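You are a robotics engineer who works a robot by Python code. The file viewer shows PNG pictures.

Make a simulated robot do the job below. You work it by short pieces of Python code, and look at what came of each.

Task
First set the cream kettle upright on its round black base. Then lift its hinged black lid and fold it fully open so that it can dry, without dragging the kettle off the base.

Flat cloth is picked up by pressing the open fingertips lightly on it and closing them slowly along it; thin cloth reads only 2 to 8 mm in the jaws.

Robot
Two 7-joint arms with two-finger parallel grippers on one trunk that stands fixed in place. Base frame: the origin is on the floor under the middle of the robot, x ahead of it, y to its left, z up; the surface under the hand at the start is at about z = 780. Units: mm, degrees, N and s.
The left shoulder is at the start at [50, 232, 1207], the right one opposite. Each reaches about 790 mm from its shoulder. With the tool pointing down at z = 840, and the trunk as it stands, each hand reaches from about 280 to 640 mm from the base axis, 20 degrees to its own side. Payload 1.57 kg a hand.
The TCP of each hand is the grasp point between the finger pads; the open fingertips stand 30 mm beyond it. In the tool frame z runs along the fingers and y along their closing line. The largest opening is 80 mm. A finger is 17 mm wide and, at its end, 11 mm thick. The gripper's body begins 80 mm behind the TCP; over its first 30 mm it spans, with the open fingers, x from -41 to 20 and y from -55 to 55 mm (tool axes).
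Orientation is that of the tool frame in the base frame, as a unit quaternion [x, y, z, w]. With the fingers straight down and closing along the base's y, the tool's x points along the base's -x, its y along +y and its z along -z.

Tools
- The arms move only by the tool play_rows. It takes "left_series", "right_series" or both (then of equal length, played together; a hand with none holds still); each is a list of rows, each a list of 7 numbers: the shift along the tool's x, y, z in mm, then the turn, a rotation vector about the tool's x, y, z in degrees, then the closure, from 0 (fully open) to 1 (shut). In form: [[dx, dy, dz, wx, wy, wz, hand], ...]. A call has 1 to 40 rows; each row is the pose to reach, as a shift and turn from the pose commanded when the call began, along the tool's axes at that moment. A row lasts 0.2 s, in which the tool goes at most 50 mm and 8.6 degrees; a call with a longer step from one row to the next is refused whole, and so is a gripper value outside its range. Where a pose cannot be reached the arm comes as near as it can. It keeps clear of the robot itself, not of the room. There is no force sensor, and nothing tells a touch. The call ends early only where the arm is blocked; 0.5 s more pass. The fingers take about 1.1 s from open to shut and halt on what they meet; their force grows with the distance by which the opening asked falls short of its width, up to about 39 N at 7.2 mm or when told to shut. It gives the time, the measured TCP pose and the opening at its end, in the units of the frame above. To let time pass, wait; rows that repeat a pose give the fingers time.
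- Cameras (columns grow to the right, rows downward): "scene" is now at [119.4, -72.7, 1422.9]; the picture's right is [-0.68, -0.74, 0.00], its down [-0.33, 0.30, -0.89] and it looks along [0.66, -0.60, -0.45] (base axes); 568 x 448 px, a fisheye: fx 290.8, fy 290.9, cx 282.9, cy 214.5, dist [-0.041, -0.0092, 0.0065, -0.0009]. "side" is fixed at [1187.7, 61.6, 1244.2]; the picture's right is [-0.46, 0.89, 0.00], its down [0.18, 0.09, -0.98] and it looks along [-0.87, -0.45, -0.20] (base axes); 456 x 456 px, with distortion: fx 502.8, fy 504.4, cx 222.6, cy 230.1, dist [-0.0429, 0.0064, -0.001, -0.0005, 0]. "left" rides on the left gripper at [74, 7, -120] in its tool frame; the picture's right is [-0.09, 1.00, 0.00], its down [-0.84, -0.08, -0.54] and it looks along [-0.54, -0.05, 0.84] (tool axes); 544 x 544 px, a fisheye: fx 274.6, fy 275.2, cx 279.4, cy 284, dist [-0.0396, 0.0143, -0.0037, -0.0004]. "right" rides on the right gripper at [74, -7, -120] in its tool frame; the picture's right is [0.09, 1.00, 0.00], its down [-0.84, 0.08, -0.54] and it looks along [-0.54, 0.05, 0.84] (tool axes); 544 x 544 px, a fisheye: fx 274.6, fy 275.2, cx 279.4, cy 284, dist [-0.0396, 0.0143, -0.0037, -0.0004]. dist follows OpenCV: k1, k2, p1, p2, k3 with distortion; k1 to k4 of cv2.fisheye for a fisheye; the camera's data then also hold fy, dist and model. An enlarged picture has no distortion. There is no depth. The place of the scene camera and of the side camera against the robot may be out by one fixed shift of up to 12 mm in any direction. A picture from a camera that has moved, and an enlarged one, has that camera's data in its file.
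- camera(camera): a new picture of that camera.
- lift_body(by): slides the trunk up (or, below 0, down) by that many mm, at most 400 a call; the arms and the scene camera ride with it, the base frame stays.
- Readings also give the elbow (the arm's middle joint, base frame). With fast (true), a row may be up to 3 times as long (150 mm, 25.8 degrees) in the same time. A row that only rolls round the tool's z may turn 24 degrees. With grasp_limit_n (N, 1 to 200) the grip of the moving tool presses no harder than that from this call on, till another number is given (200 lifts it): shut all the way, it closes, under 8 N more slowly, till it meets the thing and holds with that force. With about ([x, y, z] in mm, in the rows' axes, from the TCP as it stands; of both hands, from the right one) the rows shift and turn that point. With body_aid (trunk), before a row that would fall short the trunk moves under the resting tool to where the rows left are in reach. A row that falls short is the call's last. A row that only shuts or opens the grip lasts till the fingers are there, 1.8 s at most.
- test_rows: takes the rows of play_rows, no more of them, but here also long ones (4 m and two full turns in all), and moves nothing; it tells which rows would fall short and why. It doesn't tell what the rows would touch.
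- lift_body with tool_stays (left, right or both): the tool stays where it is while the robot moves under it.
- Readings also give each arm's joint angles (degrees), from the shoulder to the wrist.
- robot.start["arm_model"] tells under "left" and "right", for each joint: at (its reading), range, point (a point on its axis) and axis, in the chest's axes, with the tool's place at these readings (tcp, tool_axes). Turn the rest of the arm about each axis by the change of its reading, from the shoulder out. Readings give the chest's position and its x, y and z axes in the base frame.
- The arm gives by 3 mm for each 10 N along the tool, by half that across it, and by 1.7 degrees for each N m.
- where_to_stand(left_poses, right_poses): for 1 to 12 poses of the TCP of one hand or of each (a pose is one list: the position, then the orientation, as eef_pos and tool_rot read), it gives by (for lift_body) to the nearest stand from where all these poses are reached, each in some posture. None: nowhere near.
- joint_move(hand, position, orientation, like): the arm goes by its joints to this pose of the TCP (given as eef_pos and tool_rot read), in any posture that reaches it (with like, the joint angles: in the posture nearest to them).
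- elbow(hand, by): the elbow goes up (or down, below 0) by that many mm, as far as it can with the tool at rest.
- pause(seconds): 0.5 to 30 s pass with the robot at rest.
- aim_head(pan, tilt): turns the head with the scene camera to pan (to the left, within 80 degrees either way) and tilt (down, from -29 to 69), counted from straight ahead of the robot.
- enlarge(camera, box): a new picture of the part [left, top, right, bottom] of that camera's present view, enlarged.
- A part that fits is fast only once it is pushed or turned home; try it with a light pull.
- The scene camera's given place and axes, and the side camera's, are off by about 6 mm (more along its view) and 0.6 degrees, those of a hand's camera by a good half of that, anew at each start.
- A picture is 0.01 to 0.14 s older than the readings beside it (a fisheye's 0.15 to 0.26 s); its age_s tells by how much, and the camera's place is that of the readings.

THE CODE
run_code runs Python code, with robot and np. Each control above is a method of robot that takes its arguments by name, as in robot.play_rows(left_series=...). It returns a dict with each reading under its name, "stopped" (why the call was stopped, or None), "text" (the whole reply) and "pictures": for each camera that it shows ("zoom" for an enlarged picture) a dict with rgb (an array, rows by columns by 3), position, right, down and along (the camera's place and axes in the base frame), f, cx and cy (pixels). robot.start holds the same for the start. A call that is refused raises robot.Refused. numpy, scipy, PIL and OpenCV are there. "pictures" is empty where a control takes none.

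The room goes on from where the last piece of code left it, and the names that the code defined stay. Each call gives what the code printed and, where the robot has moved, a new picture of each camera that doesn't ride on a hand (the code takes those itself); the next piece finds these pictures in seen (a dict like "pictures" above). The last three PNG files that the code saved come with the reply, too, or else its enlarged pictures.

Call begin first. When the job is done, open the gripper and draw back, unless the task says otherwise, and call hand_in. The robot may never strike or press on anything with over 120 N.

Request:
begin()

```text
The code runs in /workdir/runs/start0.
time: 0.0
left_eef_pos: [407.8, -51.6, 1232.3]
left_tool_rot: [-0.001, 1.0, 0.0, -0.001]
left_gripper_width: 79.9
left_joint angles: [115.0, -3.3, -76.2, 63.5, 108.2, -111.1, 73.3]
left_elbow: [312.9, 192.7, 1334.2]
right_eef_pos: [399.9, -418.0, 1278.8]
right_tool_rot: [0.0, 1.0, 0.001, 0.0]
right_gripper_width: 80.0
right_joint angles: [-16.9, 133.5, 29.3, 74.4, 129.3, -105.0, 7.8]
right_elbow: [128.9, -437.2, 1403.7]
trunk travel left (down, up): [-375.0, 68.0]
chest position: [0.3, -0.1, 1206.2]
chest axes: [[1.0, -0.0002, 0.0], [0.0002, 1.0, 0.0], [0.0, 0.0, 1.0]]
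head pan, tilt: [-42.5, 26.6]
at 0 s; pictures: scene, side
```

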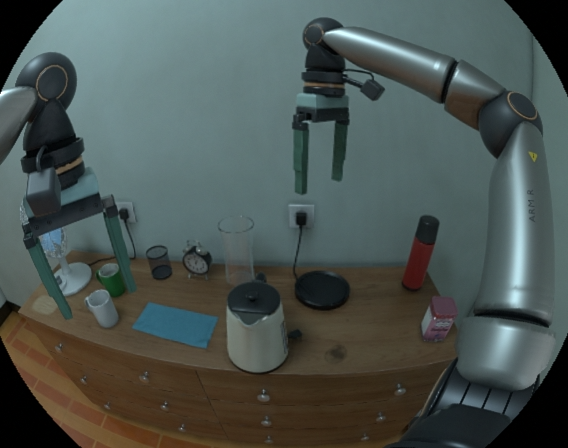

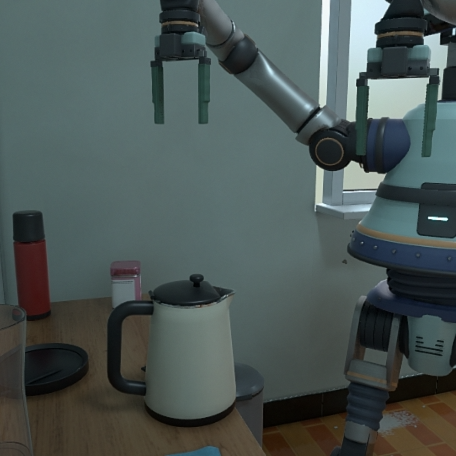

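```python
import numpy as np, cv2
from PIL import Image
print(robot.start.keys())
for k,v in robot.start['pictures'].items():
    print(k, {a:b for a,b in v.items() if a!='rgb'})
print(robot.start['arm_model'])
def save(p,name): Image.fromarray(p['rgb']).save(name)
Z={}
r=robot.enlarge(camera='scene',box=[200,240,370,390]); Z['s1']=r['pictures']['zoom']; save(Z['s1'],'s1.png')
print(r['text'])
r=robot.enlarge(camera='side',box=[70,250,270,450]); Z['d1']=r['pictures']['zoom']; save(Z['d1'],'d1.png')
r=robot.camera(camera='right'); Z['r1']=r['pictures']['right']; save(Z['r1'],'r1.png')
print({a:b for a,b in Z['r1'].items() if a!='rgb'})
print({a:b for a,b in Z['s1'].items() if a!='rgb'})
```

```text
dict_keys(['stopped', 'text', 'time', 'left_eef_pos', 'left_tool_rot', 'left_gripper_width', 'left_joint angles', 'left_elbow', 'right_eef_pos', 'right_tool_rot', 'right_gripper_width', 'right_joint angles', 'right_elbow', 'trunk travel left (down, up)', 'chest position', 'chest axes', 'head pan, tilt', 'pictures', 'arm_model'])
scene {'position': array([ 119.4,  -72.7, 1422.9]), 'right': array([-0.6754, -0.7375,  0.    ]), 'down': array([-0.3299,  0.3021, -0.8944]), 'along': array([ 0.6596, -0.604 , -0.4473]), 'f': 290.8, 'cx': 282.9, 'cy': 214.5, 'fy': 290.9, 'dist': array([-0.041 , -0.0092,  0.0065, -0.0009]), 'model': 'fisheye', 'age_s': 0.174}
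right {'position': array([ 325.4, -425.6, 1399. ]), 'right': array([-9.260e-02,  9.957e-01, -4.000e-04]), 'down': array([0.8362, 0.078 , 0.5428]), 'along': array([ 0.5405,  0.0499, -0.8399]), 'f': 274.6, 'cx': 279.4, 'cy': 284.0, 'fy': 275.2, 'dist': array([-0.0396,  0.0143, -0.0037, -0.0004]), 'model': 'fisheye', 'age_s': 0.185}
left {'position': array([ 333.5,  -44.8, 1354. ]), 'right': array([9.150e-02, 9.958e-01, 4.000e-04]), 'down': array([ 0.8368, -0.0772,  0.5419]), 'along': array([ 0.5397, -0.0493, -0.8404]), 'f': 274.6, 'cx': 279.4, 'cy': 284.0, 'fy': 275.2, 'dist': array([-0.0396,  0.0143, -0.0037, -0.0004]), 'model': 'fisheye', 'age_s': 0.187}
side {'position': array([1187.7,   61.6, 1244.2]), 'right': array([-0.4588,  0.8885,  0.    ]), 'down': array([ 0.1783,  0.0921, -0.9797]), 'along': array([-0.8705, -0.4495, -0.2007]), 'f': 502.8, 'cx': 222.6, 'cy': 230.1, 'fy': 504.4, 'dist': array([-0.0429,  0.0064, -0.001 , -0.0005,  0.    ]), 'model': 'radial', 'age_s': 0.064}
{'left': {'at': [114.95, -3.32, -76.25, 63.46, 108.18, -111.06, 73.31], 'range': [[-66.0, 170.0], [-23.0, 147.0], [-147.0, 147.0], [2.0, 144.0], [-164.0, 164.0], [-115.0, 115.0], [-172.0, 172.0]], 'point': [[50.0, 167.7, 0.0], [50.0, 232.1, 0.0], [130.0, 227.0, 37.2], [313.5, 195.6, 127.9], [355.6, 121.8, 166.5], [407.8, -51.4, 236.2], [407.8, -51.4, 181.2]], 'axis': [[0.0, -1.0, 0.0], [-0.4218, 0.0, 0.9067], [-0.9051, 0.0579, -0.4211], [0.3973, -0.2373, -0.8865], [-0.2691, 0.8934, -0.3598], [-0.9575, -0.2883, 0.0001], [-0.0001, 0.0005, 1.0]], 'slides': [False, False, False, False, False, False, False], 'tcp': [407.8, -51.5, 26.2], 'tool_axes': [[-1.0, -0.0012, -0.0001], [-0.0012, 1.0, -0.0005], [0.0001, -0.0005, -1.0]]}, 'right': {'at': [-16.93, 133.54, 29.3, 74.42, 129.31, -105.04, 7.76], 'range':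 [[-66.0, 170.0], [-23.0, 147.0], [-147.0, 147.0], [2.0, 144.0], [-164.0, 164.0], [-115.0, 115.0], [-172.0, 172.0]], 'point': [[50.0, -167.7, 0.0], [50.0, -232.1, 0.0], [67.7, -296.1, 58.2], [127.8, -438.8, 195.8], [213.9, -442.7, 231.7], [399.4, -417.5, 281.9], [399.4, -417.5, 226.9]], 'axis': [[0.0, -1.0, 0.0], [-0.9567, 0.0, 0.2912], [0.2006, -0.7249, 0.659], [-0.2841, 0.6007, 0.7472], [0.957, 0.1301, 0.2593], [0.1347, -0.9909, 0.0], [-0.0002, 0.0, -1.0]], 'slides': [False, False, False, False, False, False, False], 'tcp': [399.4, -417.5, 71.9], 'tool_axes': [[-1.0, 0.0004, 0.0002], [0.0004, 1.0, 0.0], [-0.0002, 0.0, -1.0]]}}
2.75 times; it has an f, cx and cy of its own
{'position': array([ 325.4, -425.6, 1399. ]), 'right': array([-9.260e-02,  9.957e-01, -4.000e-04]), 'down': array([0.8362, 0.078 , 0.5428]), 'along': array([ 0.5405,  0.0499, -0.8399]), 'f': 274.6, 'cx': 279.4, 'cy': 284.0, 'fy': 275.2, 'dist': array([-0.0396,  0.0143, -0.0037, -0.0004]), 'model': 'fisheye', 'age_s': 0.185}
{'position': array([ 119.4,  -72.7, 1422.9]), 'right': array([-0.6754, -0.7375,  0.    ]), 'down': array([-0.3299,  0.3021, -0.8944]), 'along': array([ 0.6596, -0.604 , -0.4473]), 'f': 798.3, 'cx': 276.1, 'cy': -45.0, 'age_s': 0.174}
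at 0 s; pictures: s1.png, d1.png, r1.png
```

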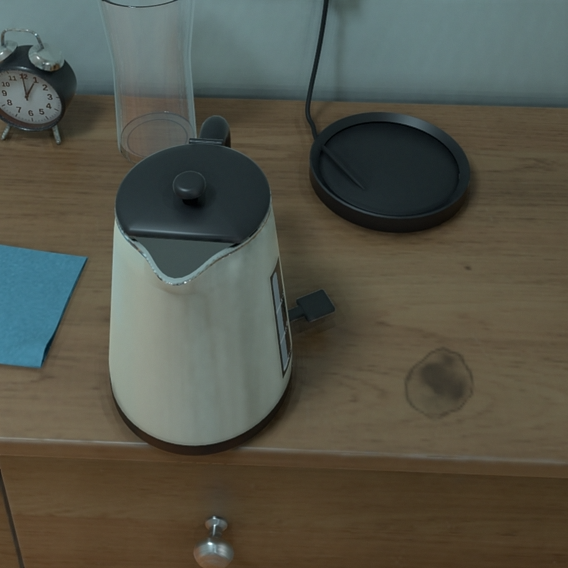

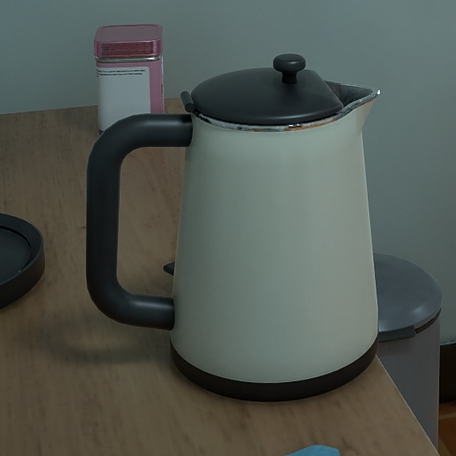

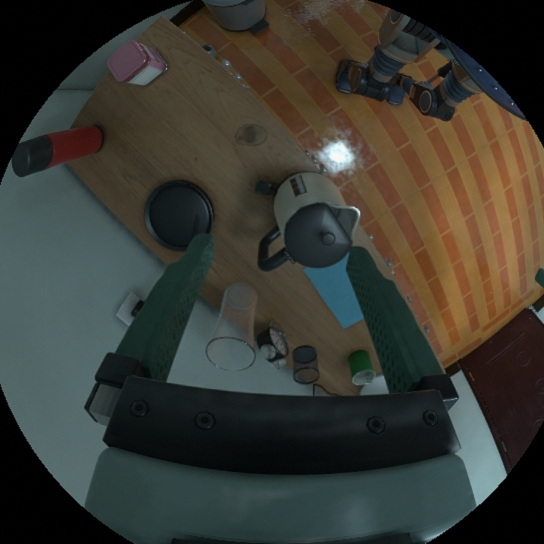

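```python
from scipy.spatial.transform import Rotation as R
from scipy.optimize import least_squares
def ray(p,u,v):
    f=p['f'];fy=p.get('fy',f)
    if 'dist' in p and p['dist'] is not None and 'model' in p:
        K=np.array([[f,0,p['cx']],[0,fy,p['cy']],[0,0,1.]])
        pts=np.array([[[u,v]]],float)
        if p['model']=='fisheye': x,y=cv2.fisheye.undistortPoints(pts,K,np.array(p['dist'],float))[0,0]
        else: x,y=cv2.undistortPoints(pts,K,np.array(p['dist'],float))[0,0]
    else:
        x=(u-p['cx'])/f;y=(v-p['cy'])/fy
    d=x*np.array(p['right'])+y*np.array(p['down'])+np.array(p['along'])
    return np.array(p['position'],float),d/np.linalg.norm(d)
def proj(p,X):
    X=np.atleast_2d(np.array(X,float))-p['position']
    c=np.stack([X@p['right'],X@p['down'],X@p['along']],1)
    f=p['f'];fy=p.get('fy',f)
    if 'model' in p:
        K=np.array([[f,0,p['cx']],[0,fy,p['cy']],[0,0,1.]])
        if p['model']=='fisheye':
            r=np.hypot(c[:,0],c[:,1]);th=np.arctan2(r,c[:,2]);k=p['dist']
            td=th*(1+k[0]*th**2+k[1]*th**4+k[2]*th**6+k[3]*th**8)
            return np.stack([f*td*c[:,0]/r+p['cx'],fy*td*c[:,1]/r+p['cy']],1)
        return cv2.projectPoints(c,np.zeros(3),np.zeros(3),K,np.array(p['dist'],float))[0][:,0]
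    return np.stack([f*c[:,0]/c[:,2]+p['cx'],fy*c[:,1]/c[:,2]+p['cy']],1)
def tri(*obs):
    A=np.zeros((3,3));b=np.zeros(3);rs=[]
    for p,u,v in obs:
        o,d=ray(p,u,v);M=np.eye(3)-np.outer(d,d);A+=M;b+=M@o;rs.append((o,M))
    X=np.linalg.solve(A,b)
    return X.round(1),[round(float(np.linalg.norm(M@(X-o))),1) for o,M in rs]
def onz(p,u,v,z):
    o,d=ray(p,u,v);return (o+d*(z-o[2])/d[2]).round(1)
def zoom(cam,box,name):
    r=robot.enlarge(camera=cam,box=box);Z[name]=r['pictures']['zoom'];save(Z[name],name+'.png');return Z[name]
def shot(cam,name):
    r=robot.camera(camera=cam);Z[name]=r['pictures'][cam];save(Z[name],name+'.png');return Z[name]
zoom('right',[245,165,370,290],'r2')
zoom('right',[130,165,230,265],'r3')
shot('left','l1')
```

```text
at 0 s; pictures: r2.png, r3.png, l1.png
```

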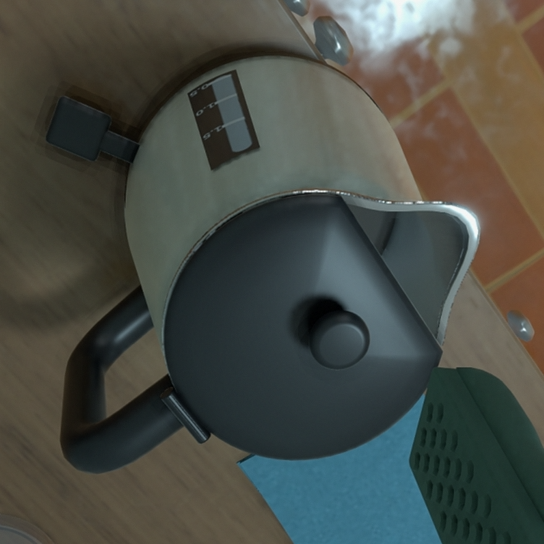

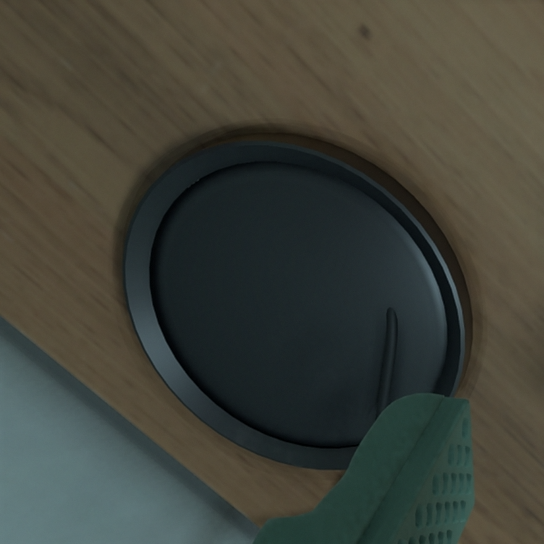

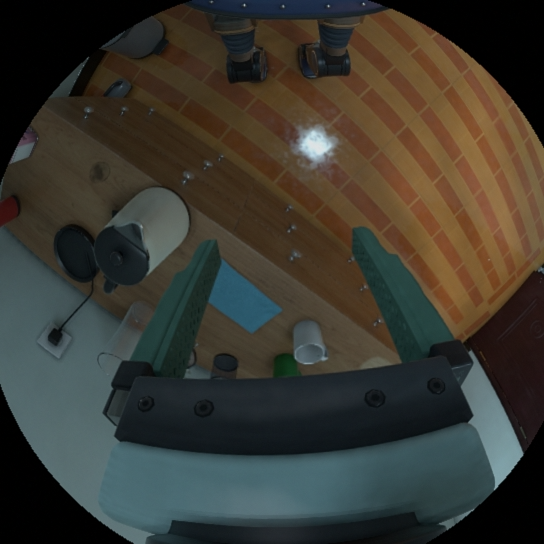

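```python
zoom('left',[85,175,205,295],'l2')
zoom('left',[35,205,125,295],'l3')
zoom('side',[0,320,110,430],'d2')
print('knob',tri((Z['s1'],189,181),(Z['d1'],289,59),(Z['r2'],341,342)))
print('spout',tri((Z['s1'],176,283),(Z['d1'],379,92),(Z['r2'],472,214)))
print('hinge',tri((Z['s1'],206,140),(Z['d1'],187,99),(Z['r2'],185,414)))
print('switch',tri((Z['s1'],316,304),(Z['r2'],77,127)))
print('stain',tri((Z['s1'],439,382),(Z['r1'],251,134),(Z['l1'],100,171)))
print('dot',tri((Z['s1'],468,267),(Z['r3'],364,32)))
print('cord',tri((Z['s1'],362,186),(Z['r3'],392,310)))
```

```text
knob (array([ 496.8, -335.8, 1003.7]), [4.7, 7.0, 8.4])
spout (array([ 449.3, -286.8,  973.5]), [5.0, 6.0, 7.9])
hinge (array([ 548.4, -391.3,  979.1]), [5.4, 6.4, 8.9])
switch (array([ 465.8, -447. ,  810.2]), [5.9, 5.9])
stain (array([ 346.9, -480.4,  785.9]), [9.6, 6.1, 7.6])
dot (array([ 407.3, -603.1,  789.6]), [5.8, 5.8])
cord (array([ 540.4, -594.7,  808. ]), [7.4, 7.4])
at 0 s; pictures: l2.png, l3.png, d2.png
```

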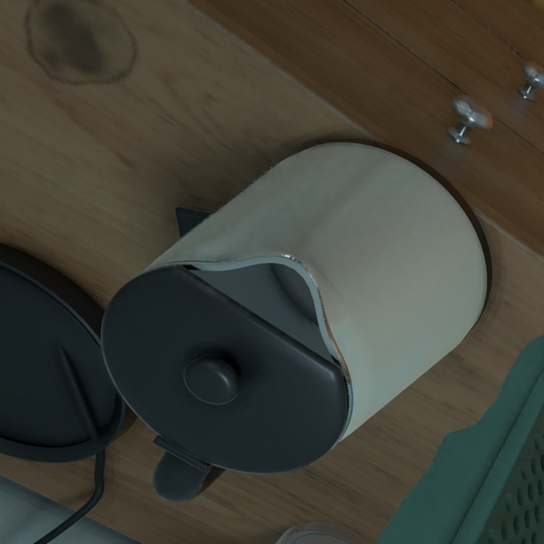

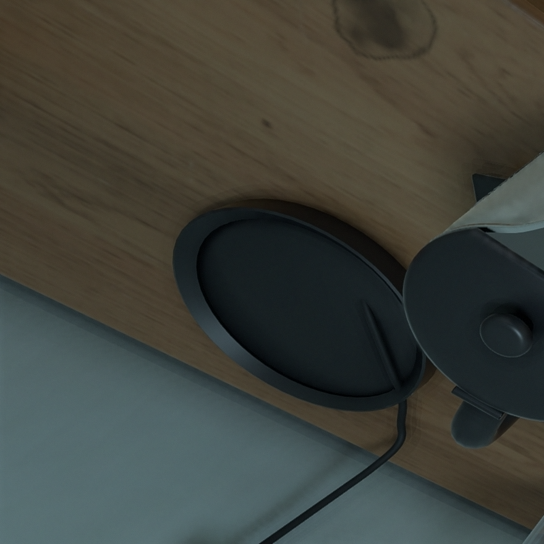

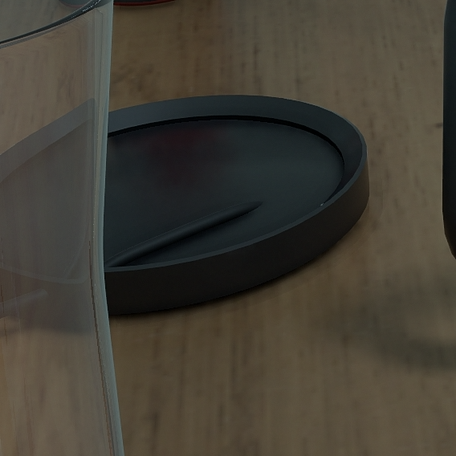

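```python
S0=robot.start['pictures']['scene']; D0=robot.start['pictures']['side']
for nm,(u,v) in dict(back1=(90,96),back2=(300,100),back3=(560,106),front1=(20,440),front2=(560,462),basec=(390,165),glass=(157,140)).items():
    print(nm,onz(Z['s1'],u,v,782))
print('glass top',tri((S0,236,224),(Z['r1'],231,353)))
print('glass bot',tri((S0,240,278),(Z['r1'],240,294)))
print('thermos top',tri((S0,429,219),(D0,27,212),(Z['r1'],18,160)))
print('thermos bot',onz(S0,412,287,782))
print('tin',tri((S0,444,305),(D0,125,264),(Z['r1'],126,62)))
print('plug',tri((S0,301,216),(Z['l1'],56,338),(Z['r1'],135,308)))
print('knob', tri((Z['l2'],207,381),(Z['r2'],341,342)))
print('stain',tri((Z['r1'],251,134),(Z['l2'],82,40)))
print('dot',tri((Z['l3'],266,123),(Z['r3'],364,32)))
print('cord',tri((Z['l3'],365,302),(Z['r3'],392,310)))
```

```text
back1 [ 922.8 -473.7  782. ]
back2 [ 728.5 -673.1  782. ]
back3 [ 490.5 -913.9  782. ]
front1 [ 556.6 -191.6  782. ]
front2 [ 251.9 -498.4  782. ]
basec [ 566.8 -664.   782. ]
glass [ 789.  -487.8  782. ]
glass top (array([ 773.2, -486.8, 1004.2]), [7.3, 7.3])
glass bot (array([ 771.4, -487.4,  793.4]), [13.3, 13.3])
thermos top (array([ 340. , -906.4, 1043.1]), [8.6, 3.3, 10.5])
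thermos bot [ 336. -888.  782.]
tin (array([ 178.5, -739.8,  894.4]), [4.2, 5.4, 7.5])
plug (array([ 704.9, -707.3,  973.9]), [16.8, 6.9, 13.1])
knob (array([ 486.9, -332.5, 1002.8]), [2.0, 2.0])
stain (array([ 343.8, -486.9,  771.7]), [0.4, 0.4])
dot (array([ 402.6, -611. ,  773.3]), [1.9, 1.9])
cord (array([ 538.9, -603.6,  789.3]), [1.4, 1.4])
at 0 s; pictures: none, as the robot has not moved
```

```python
ST=dict(robot.start)
CMD={h:(np.array(ST[h+'_eef_pos'],float),R.from_quat(ST[h+'_tool_rot'])) for h in('left','right')}
GR={'left':0.,'right':0.}
def upd(r):
    for k,v in r.items():
        if k not in('pictures',): ST[k]=v
def meas(h): return np.array(ST[h+'_eef_pos'],float),R.from_quat(ST[h+'_tool_rot'])
def sync(h): CMD[h]=meas(h)
def show(h='right'):
    p,q=meas(h);M=q.as_matrix()
    print(f"t={ST['time']} {h} p={p} x={M[:,0].round(3)} y={M[:,1].round(3)} z={M[:,2].round(3)} w={ST[h+'_gripper_width']} q={ST[h+'_joint angles']} elbow={ST[h+'_elbow']} stopped={ST['stopped']} dcmd={(p-CMD[h][0]).round(1)} drot={np.degrees((q*CMD[h][1].inv()).as_rotvec()).round(2)}")
def rows_for(h,poses,g=None,start=None):
    p0,q0=start or CMD[h];rows=[]
    for i,(p,q) in enumerate(poses):
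        gi=GR[h] if g is None else (g[i] if hasattr(g,'__len__') else g)
        rows.append([float(x) for x in list(q0.inv().apply(p-p0))+list(np.degrees((q0.inv()*q).as_rotvec()))+[gi]])
    return rows
def interp(a,b,step=25,astep=5,ease=True):
    (p0,q0),(p1,q1)=a,b;rv=(q0.inv()*q1).as_rotvec()
    n=max(np.linalg.norm(p1-p0)/step,np.degrees(np.linalg.norm(rv))/astep)
    n=int(np.ceil(n*(1.5 if ease else 1)));n=max(n,1)
    ts=np.arange(1,n+1)/n
    if ease: ts=3*ts**2-2*ts**3
    return [(p0+(p1-p0)*t,q0*R.from_rotvec(rv*t)) for t in ts]
def play(h,poses,g=None,**kw):
    for i in range(0,len(poses),40):
        ch=poses[i:i+40];gg=g[i:i+40] if hasattr(g,'__len__') else g
        rows=rows_for(h,ch,gg)
        r=robot.play_rows(**{h+'_series':rows},**kw);upd(r);GR[h]=rows[-1][6]
        if r['stopped']:
            print('STOPPED',r['text']);sync(h);return r
        CMD[h]=ch[-1]
    return r
def moveto(h,p,q=None,step=30,astep=6,g=None,**kw):
    q=CMD[h][1] if q is None else q
    return play(h,interp(CMD[h],(np.array(p,float),q),step,astep),g,**kw)
def test(h,poses):
    r=robot.test_rows(**{h+'_series':rows_for(h,poses)});return r['text']
def down(yaw,pitch=0):
    # tool -x points along azimuth yaw; pitch>0 leans the fingers toward that azimuth
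    return R.from_euler('z',yaw,degrees=True)*R.from_euler('y',180-pitch,degrees=True)
print(down(-45,20).as_matrix().round(2))
print(test('right',[(np.array([470,-450,1180.]),down(-45,0))]))
print(test('right',[(np.array([480,-600,1100.]),down(-45,0))]))
print(test('right',[(np.array([590,-430,930.]),down(-45,0))]))
print(test('right',[(np.array([470,-570,950.]),down(-45,0))]))
```

```text
[[-0.66  0.71  0.24]
 [ 0.66  0.71 -0.24]
 [-0.34  0.   -0.94]]
every row is in reach
every row is in reach
right hand would fall short: row 1 (row 1: joint 1, 2 at its end (1 is at the shoulder); short by 68.0 mm and 8.0 degrees; another posture of the arm reaches the last pose; with body_aid the robot looks for a place from which the rows are in reach)
every row is in reach
at 0 s; pictures: scene, side
```

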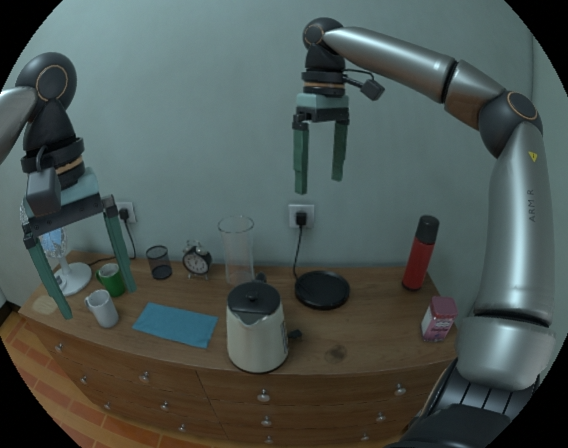

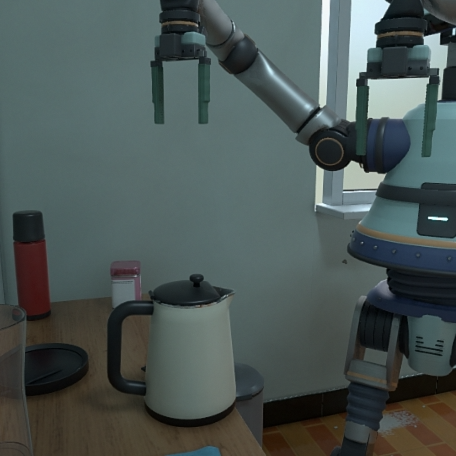

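```python
AM=robot.start['arm_model']
def fk(h,q,chest=None,all=False):
    m=AM[h];Rm=np.eye(3);t=np.zeros(3);pts=[];axs=[]
    for i in range(7):
        a=np.array(m['axis'][i]);a=a/np.linalg.norm(a);c=np.array(m['point'][i])
        pts.append(Rm@c+t);axs.append(Rm@a)
        Ri=R.from_rotvec(a*np.radians(q[i]-m['at'][i])).as_matrix()
        t=t+Rm@(c-Ri@c);Rm=Rm@Ri
    ch=np.array(ST['chest position'] if chest is None else chest,float)
    p=Rm@np.array(m['tcp'])+t+ch;Q=Rm@np.array(m['tool_axes']).T
    if all: return p,Q,np.array(pts)+ch,np.array(axs)
    return p,Q
def ik(h,p,q,q0,chest=None,it=60,center=0.0):
    rg=np.array(AM[h]['range']);lo=rg[:,0]+3;hi=rg[:,1]-3;x=np.clip(np.array(q0,float),lo,hi);Qd=q.as_matrix()
    for k in range(it):
        pp,Q,pts,axs=fk(h,x,chest,True)
        e=np.r_[(p-pp)/300,R.from_matrix(Qd@Q.T).as_rotvec()]
        J=np.vstack([np.cross(axs,pp-pts).T/300,axs.T])
        if np.linalg.norm(e)<2e-4 and (center==0 or k>25): break
        free=np.ones(7,bool)
        for _ in range(3):
            Jf=J*free;Ji=Jf.T@np.linalg.inv(Jf@Jf.T+1e-4*np.eye(6));dq=Ji@e
            if center and k<25:
                g=-((x-(lo+hi)/2)/((hi-lo)/2))**3*center
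                dq=dq+(np.eye(7)-Ji@Jf)@(g*free)
            bad=((x<=lo+1e-6)&(dq<0))|((x>=hi-1e-6)&(dq>0))
            if not (bad&free).any(): break
            free&=~bad
        dq=np.degrees(dq);dq*=min(1,15/max(1e-9,np.abs(dq).max()))
        x=np.clip(x+dq,lo,hi)
    pp,Q,pts,axs=fk(h,x,chest,True)
    return x,np.linalg.norm(p-pp),np.degrees(np.linalg.norm(R.from_matrix(Qd@Q.T).as_rotvec())),pts
moveto('right',[470,-560,1130],down(-45,0));show()
print(fk('right',ST['right_joint angles']))
robot.pause(seconds=0.5)
shot('right','v1')
```

```text
t=2.9 right p=[ 469.9 -560.7 1130. ] x=[-0.708  0.706 -0.006] y=[0.706 0.708 0.   ] z=[ 0.005 -0.004 -1.   ] w=80.0 q=[-46.1, 130.8, 23.3, 46.3, 129.8, -88.9, 25.3] elbow=[204.2, -449.1, 1329.5] stopped=None dcmd=[-0.1 -0.7  0. ] drot=[-0.24 -0.27  0.08]
(array([ 470.21069524, -560.96187053, 1128.99887972]), array([[-7.07801586e-01,  7.06404536e-01,  3.11845037e-03],
       [ 7.06398811e-01,  7.07808419e-01, -2.85352566e-03],
       [-4.22300890e-03,  1.83219635e-04, -9.99991086e-01]]))
at 3 s; pictures: scene, side, v1.png
```

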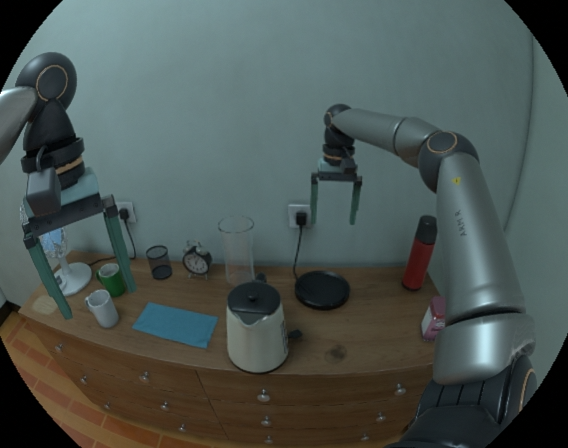

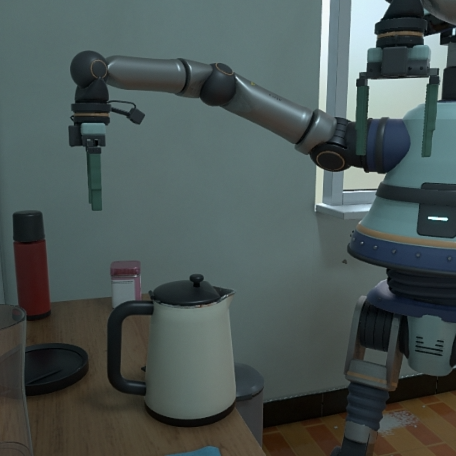

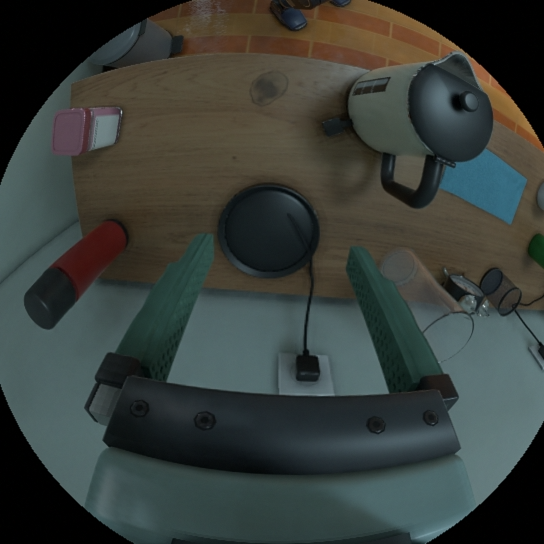

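```python
zoom('right',[205,165,335,295],'v1b')
zoom('right',[315,40,505,230],'v1k')
zoom('right',[205,60,335,190],'v1s')
```

```text
at 3 s; pictures: v1b.png, v1k.png, v1s.png
```

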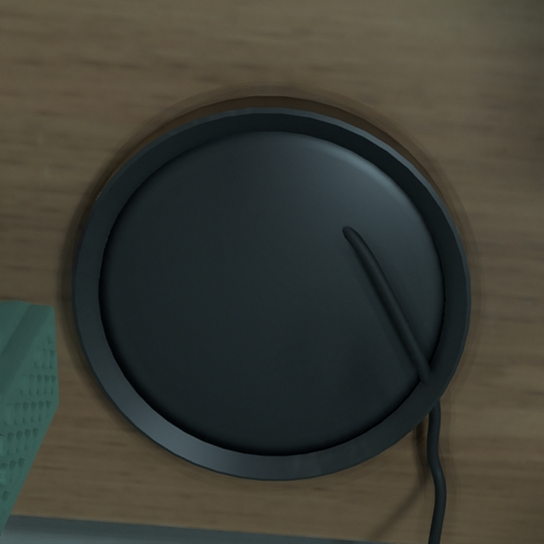

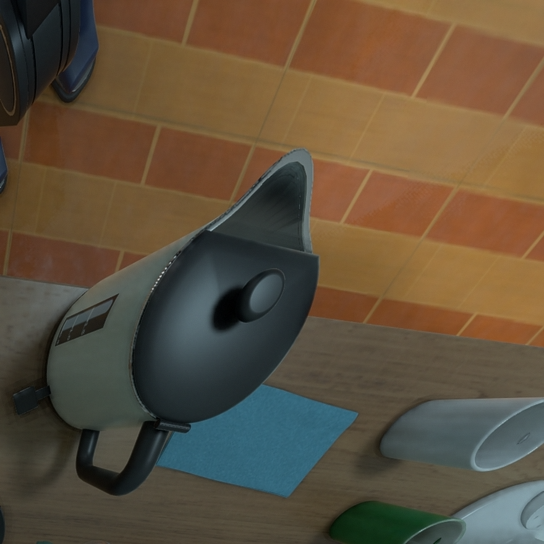

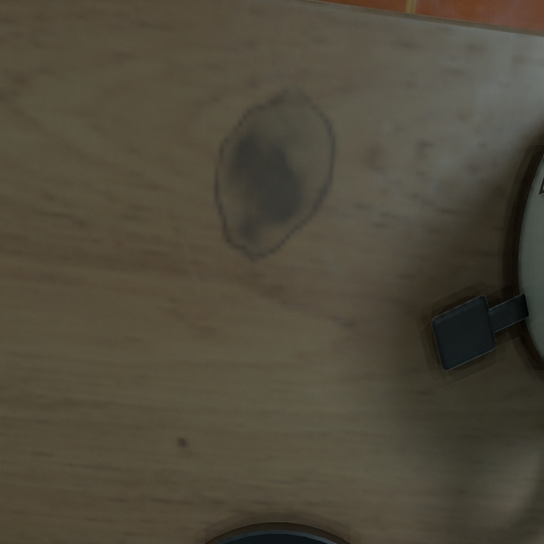

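```python
moveto('right',[540,-385,1130],down(-45,0));robot.pause(seconds=0.5);show()
shot('right','v2')
zoom('right',[190,60,370,240],'v2k')
zoom('right',[90,60,230,280],'v2b')
```

```text
t=5.8 right p=[ 540.9 -384.3 1132.3] x=[-0.708  0.706 -0.006] y=[0.706 0.708 0.   ] z=[ 0.005 -0.004 -1.   ] w=80.0 q=[-52.4, 144.3, 38.4, 56.0, 129.2, -86.7, 50.2] elbow=[259.5, -394.4, 1345.5] stopped=None dcmd=[0.9 0.7 2.3] drot=[-0.24 -0.27  0.08]
at 6 s; pictures: scene, side, v2.png, v2k.png, v2b.png
```

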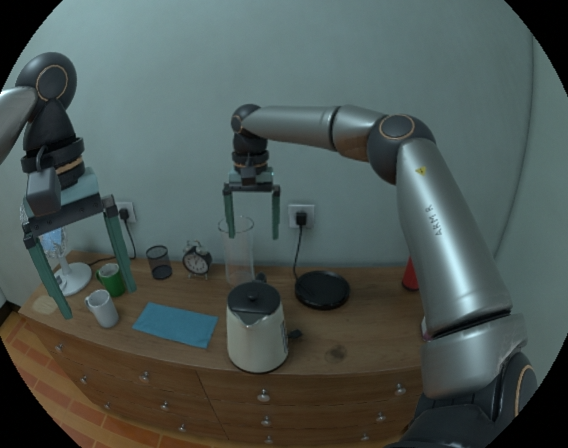

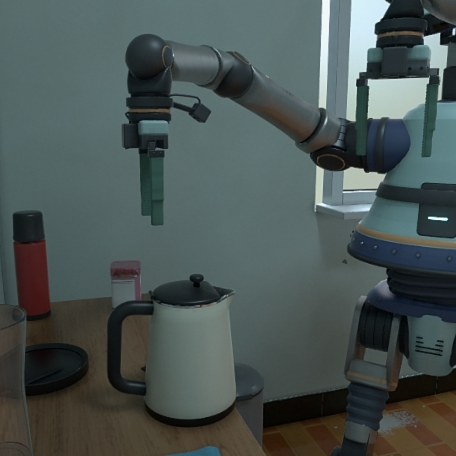

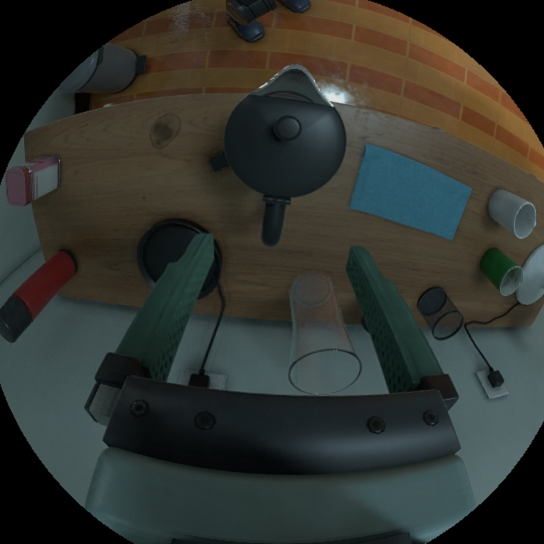

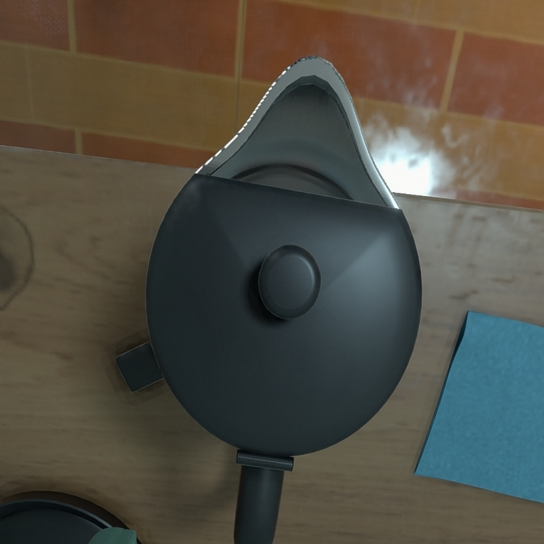

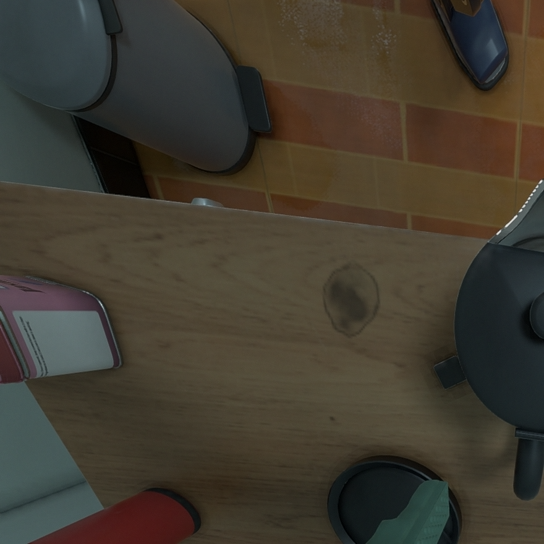

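```python
print(test('right',[(np.array([440,-520,1090.]),down(35,0))]))
moveto('right',[440,-520,1100],down(35,0));robot.pause(seconds=0.5);show()
shot('right','v3')
```

```text
every row is in reach
t=11.0 right p=[ 439.9 -519.7 1100.7] x=[-0.819 -0.574  0.001] y=[-0.574  0.819 -0.002] z=[ 0.001 -0.002 -1.   ] w=80.0 q=[-42.8, 115.6, 40.4, 70.9, 109.1, -91.2, -36.8] elbow=[152.3, -492.5, 1298.4] stopped=None dcmd=[-0.1  0.3  0.7] drot=[-0.11 -0.03  0.02]
at 11 s; pictures: scene, side, v3.png
```

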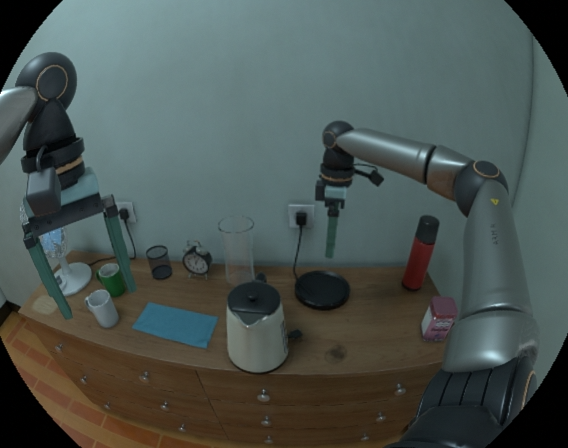

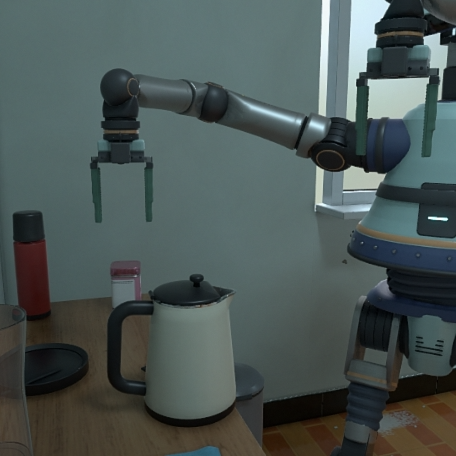

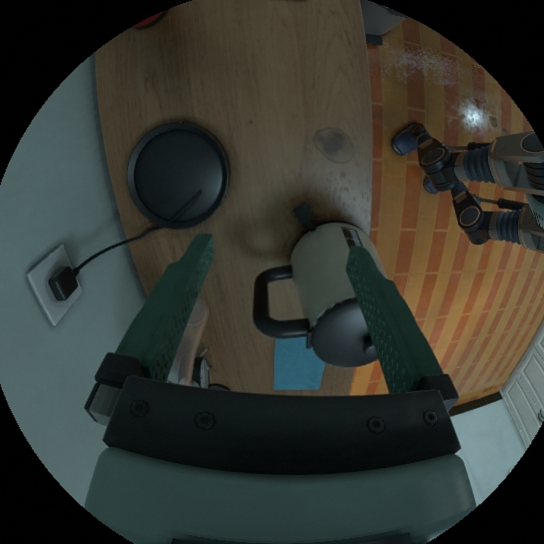

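```python
zoom('right',[240,195,410,375],'v3k')
zoom('right',[115,110,245,240],'v3b')
zoom('right',[230,100,370,240],'v3s')
```

```text
at 11 s; pictures: v3k.png, v3b.png, v3s.png
```

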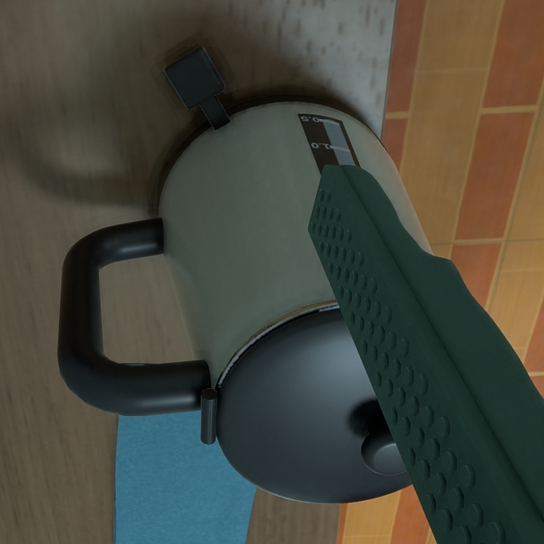

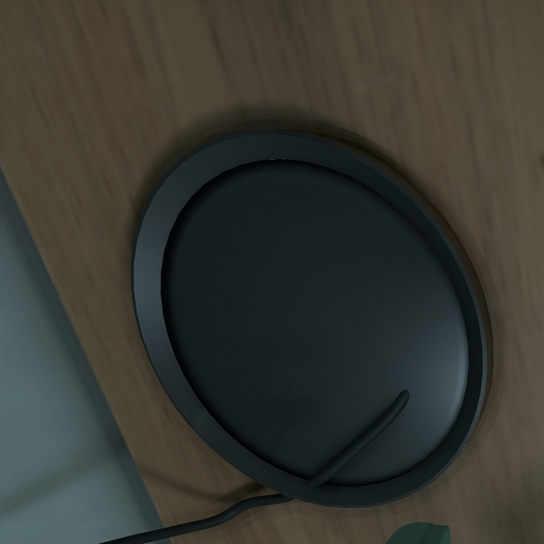

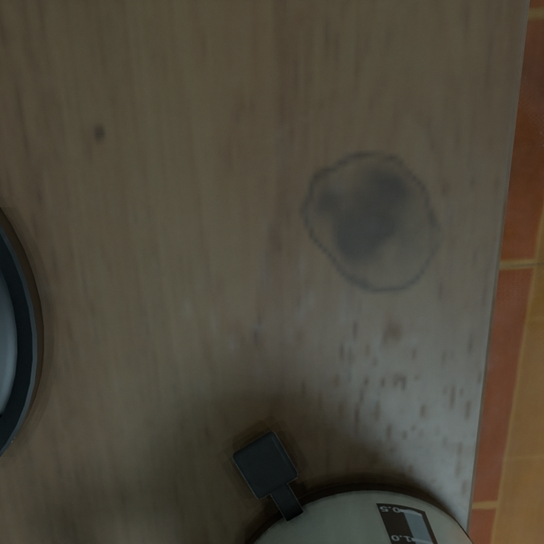

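```python
print(test('right',[(np.array([480,-480,1110.]),down(-45,0)),(np.array([500,-430,1110.]),down(-120,0))]))
moveto('right',[500,-440,1110],down(-120,0),astep=8);robot.pause(seconds=0.5);show()
shot('right','v4')
```

```text
every row is in reach
t=17.8 right p=[ 500.3 -441.  1110.1] x=[0.494 0.87  0.   ] y=[ 0.87  -0.494  0.   ] z=[ 0.  0. -1.] w=80.0 q=[-44.9, 135.7, 28.4, 65.8, 128.8, -81.8, 121.1] elbow=[212.5, -428.7, 1349.9] stopped=None dcmd=[ 0.3 -1.   0.1] drot=[ 0.   -0.    0.41]
at 18 s; pictures: scene, side, v4.png
```

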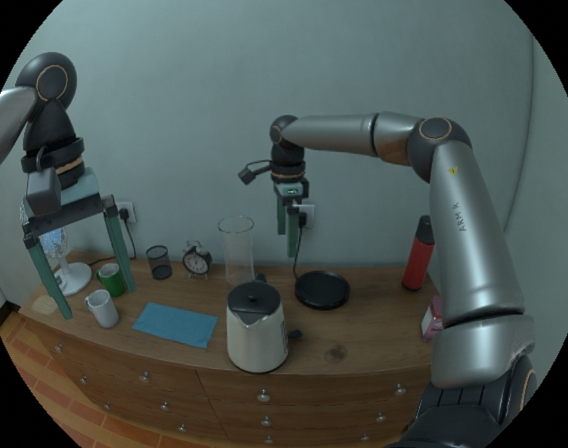

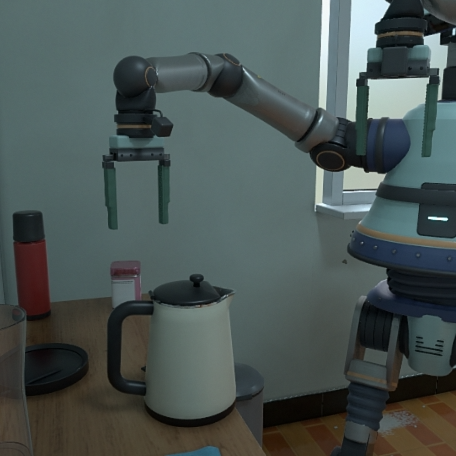

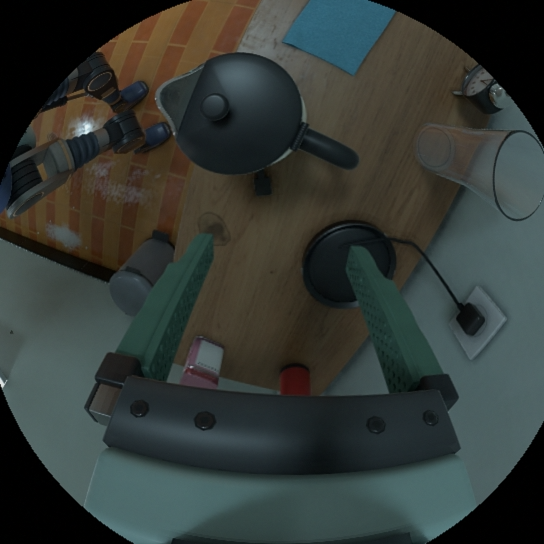

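```python
zoom('right',[150,35,370,205],'v4k')
zoom('right',[240,160,410,330],'v4b')
zoom('right',[270,0,410,100],'v4c')
```

```text
at 18 s; pictures: v4k.png, v4b.png, v4c.png
```

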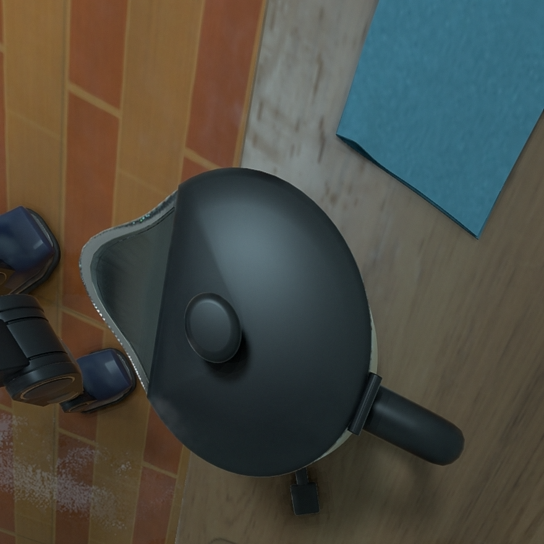

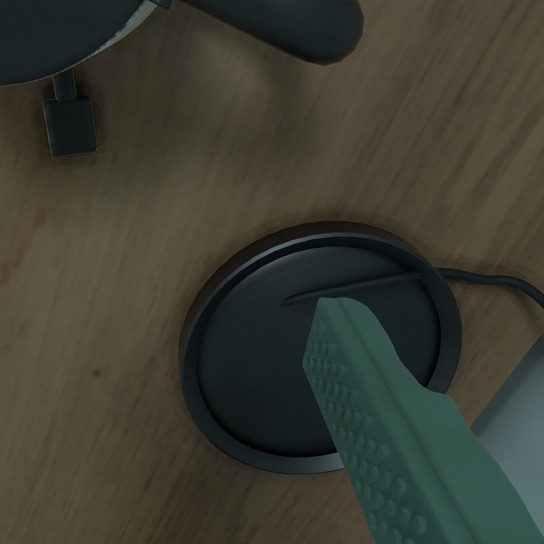

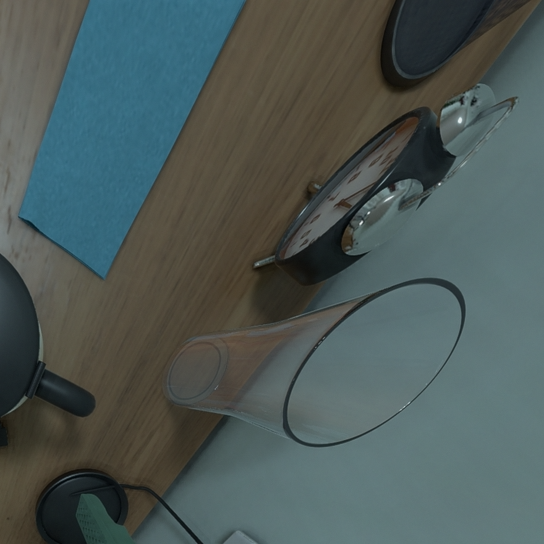

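```python
OBS={
'dot':[('s1',468,267),('r3',364,32),('l3',266,123),('v1s',182,442),('v2b',332,420),('v3s',99,133),('v4b',96,373)],
'cord':[('s1',362,187),('r3',392,309),('l3',365,302),('v1b',346,229),('v3b',407,392),('v4b',284,303),('d2',262,203)],
'knob':[('s1',189,181),('d1',289,58),('r2',341,342),('l2',207,381),('v1k',266,293),('v2k',289,280),('v4k',210,326)],
'hinge':[('s1',206,140),('d1',187,99),('r2',185,414),('v1k',173,428),('v2k',265,463),('v3k',208,416),('v4k',367,403),('l2',181,452)],
'switch':[('s1',316,304),('r2',77,127),('v1s',463,333),('v3k',194,77),('v3s',265,464),('v4b',70,126),('v4k',305,499)],
'clA':[('s1',41,366),('v2k',468,312),('v4k',337,134),('v4c',18,216)],
'clB':[('s1',87,257),('v2k',416,473),('v4k',478,237),('v4c',105,278),('r2',238,462)],
'lidR':[('v2k',195,174),('v4k',149,398),('v1k',206,230),('r2',340,196)],
'lidL':[('v2k',402,210),('v4k',180,185),('v1k',319,256),('r2',442,352)],
}
def camof(n): return {'s':'scene','d':'side','l':'left'}.get(n[0],'right')
CORR={c:np.zeros(6) for c in('scene','side','left','right')}
def cor(p,c):
    c=CORR[c] if isinstance(c,str) else c
    M=np.stack([p['right'],p['down'],p['along']],1);M2=M@R.from_rotvec(np.radians(c[3:])).as_matrix()
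    q=dict(p);q['position']=p['position']+M@c[:3];q['right'],q['down'],q['along']=M2.T;return q
def C(n): return cor(Z[n],camof(n))
names=list(OBS);cams=list(CORR)
X0=np.array([tri(*[(Z[n],u,v) for n,u,v in OBS[k]])[0] for k in names])
def res(x,verbose=False):
    cc=dict(zip(cams,x[:24].reshape(4,6)));X=x[24:].reshape(-1,3);out=[]
    for k,P in zip(names,X):
        for n,u,v in OBS[k]:
            e=(proj(cor(Z[n],cc[camof(n)]),P)[0]-[u,v]);out+=list(e/1.5)
            if verbose and np.linalg.norm(e)>2.5: print('  ',k,n,e.round(1))
    for c in cams:
        s=(7,0.6) if c in('scene','side') else (3,0.35)
        out+=list(cc[c][:3]/s[0])+list(cc[c][3:]/s[1])
    return np.array(out)
sol=least_squares(res,np.r_[np.zeros(24),X0.ravel()],loss='soft_l1');res(sol.x,True)
for c,v in zip(cams,sol.x[:24].reshape(4,6)): CORR[c]=v;print(c,v.round(2))
PT=dict(zip(names,sol.x[24:].reshape(-1,3)))
for k in PT: print(k,PT[k].round(1))
```

```text
dot v2b [-2.1 -1.9]
   cord l3 [-0.9 -2.4]
   cord v4b [ 1.5 -2.1]
   hinge v3k [-0.7  2.6]
scene [ 2.01  0.67  0.91 -0.23  0.55 -0.07]
side [ 1.87 -0.    2.93  0.38  0.63 -0.05]
left [-2.86  6.23 -0.1  -0.21 -0.18  0.17]
right [-2.98  2.16  3.71  0.04  0.07  0.24]
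dot [ 404.6 -606.7  785.9]
cord [ 537.4 -600.6  801.2]
knob [ 489.4 -335.2 1008.9]
hinge [ 540.2 -390.7  983.1]
switch [ 464.1 -450.4  806. ]
clA [ 595.  -240.7  784. ]
clB [ 673.8 -334.6  783. ]
lidR [ 440.8 -341.4  984.8]
lidL [ 500.  -287.5  985.9]
at 18 s; pictures: none, as the robot has not moved
```

```python
def circ(c,r,n=360):
    a=np.linspace(0,2*np.pi,n,endpoint=False);return np.array(c)+r*np.stack([np.cos(a),np.sin(a),0*a],1)
def fitcirc(obs,x0,fixz=None):
    def f(x):
        out=[]
        for n,pts in obs.items():
            p=C(n)
            for u,v in pts:
                o,d=ray(p,u,v);z=x[2] if fixz is None else fixz;P=o+d*(z-o[2])/d[2];out.append(np.hypot(P[0]-x[0],P[1]-x[1])-x[3])
        return np.array(out)
    s=least_squares(f,x0);return s.x.round(1),f(s.x).round(1)
def overlay(n,curves,out=None,pts=None,scale=2):
    im=cv2.resize(np.clip(255*(Z[n]['rgb']/255.)**0.6,0,255).astype(np.uint8),None,fx=scale,fy=scale,interpolation=cv2.INTER_CUBIC);p=C(n)
    cols=[(255,0,0),(0,255,0),(255,255,0),(0,255,255),(255,0,255),(255,128,0)]
    for i,c in enumerate(curves):
        for u,v in proj(p,c):
            if abs(u)<5000 and abs(v)<5000: cv2.circle(im,(int(round((u+.5)*scale-.5)),int(round((v+.5)*scale-.5))),1,cols[i%6],-1)
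    Image.fromarray(im).save(out or n+'_o.png')
print(fitcirc({'v1b':[(72,290),(470,300),(270,107),(280,479),(128,163),(418,172),(130,424),(415,427)],
 'v3b':[(132,275),(262,131),(488,350),(355,507),(200,437),(425,207)],
 'v4b':[(183,372),(330,232),(462,335),(300,474),(225,275)],
 'r3':[(124,265),(250,142),(466,330),(325,469),(185,400)],
 's1':[(309,160),(380,112),(470,175),(395,218)],
 'd2':[(220,95),(367,145),(110,272),(280,234)]},[550,-650,805,90]))
print(fitcirc({'v1b':[(100,292),(445,298),(266,131),(280,455),(150,410),(400,402)],
 'v3b':[(162,285),(275,159),(468,350),(350,486),(225,432)],
 'r3':[(150,268),(265,162),(447,330),(325,447)]},[550,-650,800,80]))
# kettle foot
print(fitcirc({'s1':[(195,455),(135,432),(260,432),(290,385)],'d1':[(275,402),(200,385),(340,388),(375,356),(172,355)]},[495,-340,784,78],fixz=783))
```

```text
(array([ 543.9, -649.3,  807.1,   89.3]), array([ 0.1,  0.1, -0.7, -0.2, -1. , -0.8,  1.1,  1.2, -0.8,  0. ,  0.6,
       -0.3, -0.6,  0.4, -0.6, -1. , -0.5,  1.3,  1. ,  0.1, -1.5, -0.1,
        1.2, -1.5,  1.1, -2.5,  1. , -0.8,  2.2, -0.3,  2.3, -0.5]))
(array([ 543.1, -648.7,  804.7,   77.8]), array([-0.6,  0.7, -0.3, -0.1,  1.6, -0.4, -1.3,  0.9,  0.3, -0.4, -0.3,
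        0.1, -0.7,  0.1,  0.6]))
(array([ 498.7, -344.3,  776.5,   77.8]), array([-1.3, -1.3, -0.1,  1. ,  0.7, -1.6,  1.4,  1. ,  0.3]))
at 18 s; pictures: none, as the robot has not moved
```

```python
print(fitcirc({'v2k':[(147,290),(165,378),(210,435),(330,445),(395,385),(421,290),(165,215)],
 'v4k':[(235,168),(300,195),(355,265),(372,340),(330,450),(270,476),(200,455)],
 'r2':[(162,345),(185,265),(250,207),(280,460),(360,443),(420,392)],
 'v3k':[(217,420),(250,485),(320,502)]},[495,-340,984,64]))
h0=np.array([np.cos(np.radians(-47.5)),np.sin(np.radians(-47.5)),0]);up=np.array([0,0,1.])
KC=np.array([496.,-342.3,0])
def onplane(n,u,v,P0,N):
    o,d=ray(C(n),u,v);return o+d*((P0-o)@N)/(d@N)
s0=np.cross(up,h0)
for n,pts in {'d1':[(190,114),(190,146),(140,114),(86,200),(121,200),(86,270),(119,270),(172,297),(172,330),(130,322),(289,54),(289,71),(289,83),(274,63),(305,63),(379,92),(187,99),(170,340),(378,335)],
   'v3k':[(160,218),(163,253),(62,290),(99,290),(58,350),(103,350),(205,361),(203,410),(140,415),(140,364)]}.items():
    for u,v in pts:
        P=onplane(n,u,v,KC,s0);print(n,u,v,'r',round((P-KC)@h0,1),'z',round(P[2],1))
print('handle end top', onz(C('v2'),271,244,950), onz(C('v4k'),464,444,950))
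for n,u,v in [('v2k',238,500),('v2k',281,500),('v2k',235,535),('v2k',277,535),('v4k',420,408),('v4k',405,448),('v4k',450,425),('v4k',437,463)]:
    P=onz(C(n),u,v,962);print(n,((P-KC)@h0).round(1),((P-KC)@s0).round(1))
```

```text
(array([ 498.7, -345.9,  984.2,   57.9]), array([-0.9, -0.8,  0.6, -0.2, -0.2,  0.6, -0.1,  0.6, -1.1, -1.1, -0.4,
       -0. , -0.5, -0.6,  1.1,  0.6,  1.3,  1.4,  0.2, -0.1, -1. ,  1.2,
       -0.6]))
d1 190 114 r 63.6 z 972.3
d1 190 146 r 64.2 z 948.0
d1 140 114 r 99.2 z 975.6
d1 86 200 r 139.2 z 914.9
d1 121 200 r 114.8 z 912.1
d1 86 270 r 141.4 z 861.4
d1 119 270 r 118.1 z 858.3
d1 172 297 r 80.4 z 831.6
d1 172 330 r 81.1 z 805.0
d1 130 322 r 111.6 z 816.1
d1 289 54 r -9.8 z 1011.6
d1 289 71 r -9.7 z 998.7
d1 289 83 r -9.6 z 989.5
d1 274 63 r 1.5 z 1005.7
d1 305 63 r -21.8 z 1003.8
d1 379 92 r -79.0 z 976.6
d1 187 99 r 65.5 z 983.8
d1 170 340 r 82.8 z 797.1
d1 378 335 r -80.0 z 776.4
v3k 160 218 r 79.3 z 796.8
v3k 163 253 r 79.2 z 841.1
v3k 62 290 r 138.3 z 877.4
v3k 99 290 r 117.1 z 878.7
v3k 58 350 r 136.3 z 931.3
v3k 103 350 r 113.4 z 932.5
v3k 205 361 r 63.0 z 943.6
v3k 203 410 r 67.0 z 977.6
v3k 140 415 r 95.5 z 979.5
v3k 140 364 r 94.9 z 944.2
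handle end top [ 584.4 -437.1  950. ] [ 588.  -437.2  950. ]
v2k 94.4 -11.1
v2k 91.3 12.3
v2k 115.1 -10.7
v2k 111.9 13.0
v4k 95.6 9.6
v4k 97.4 -11.5
v4k 115.5 8.9
v4k 118.9 -11.4
at 18 s; pictures: none, as the robot has not moved
```

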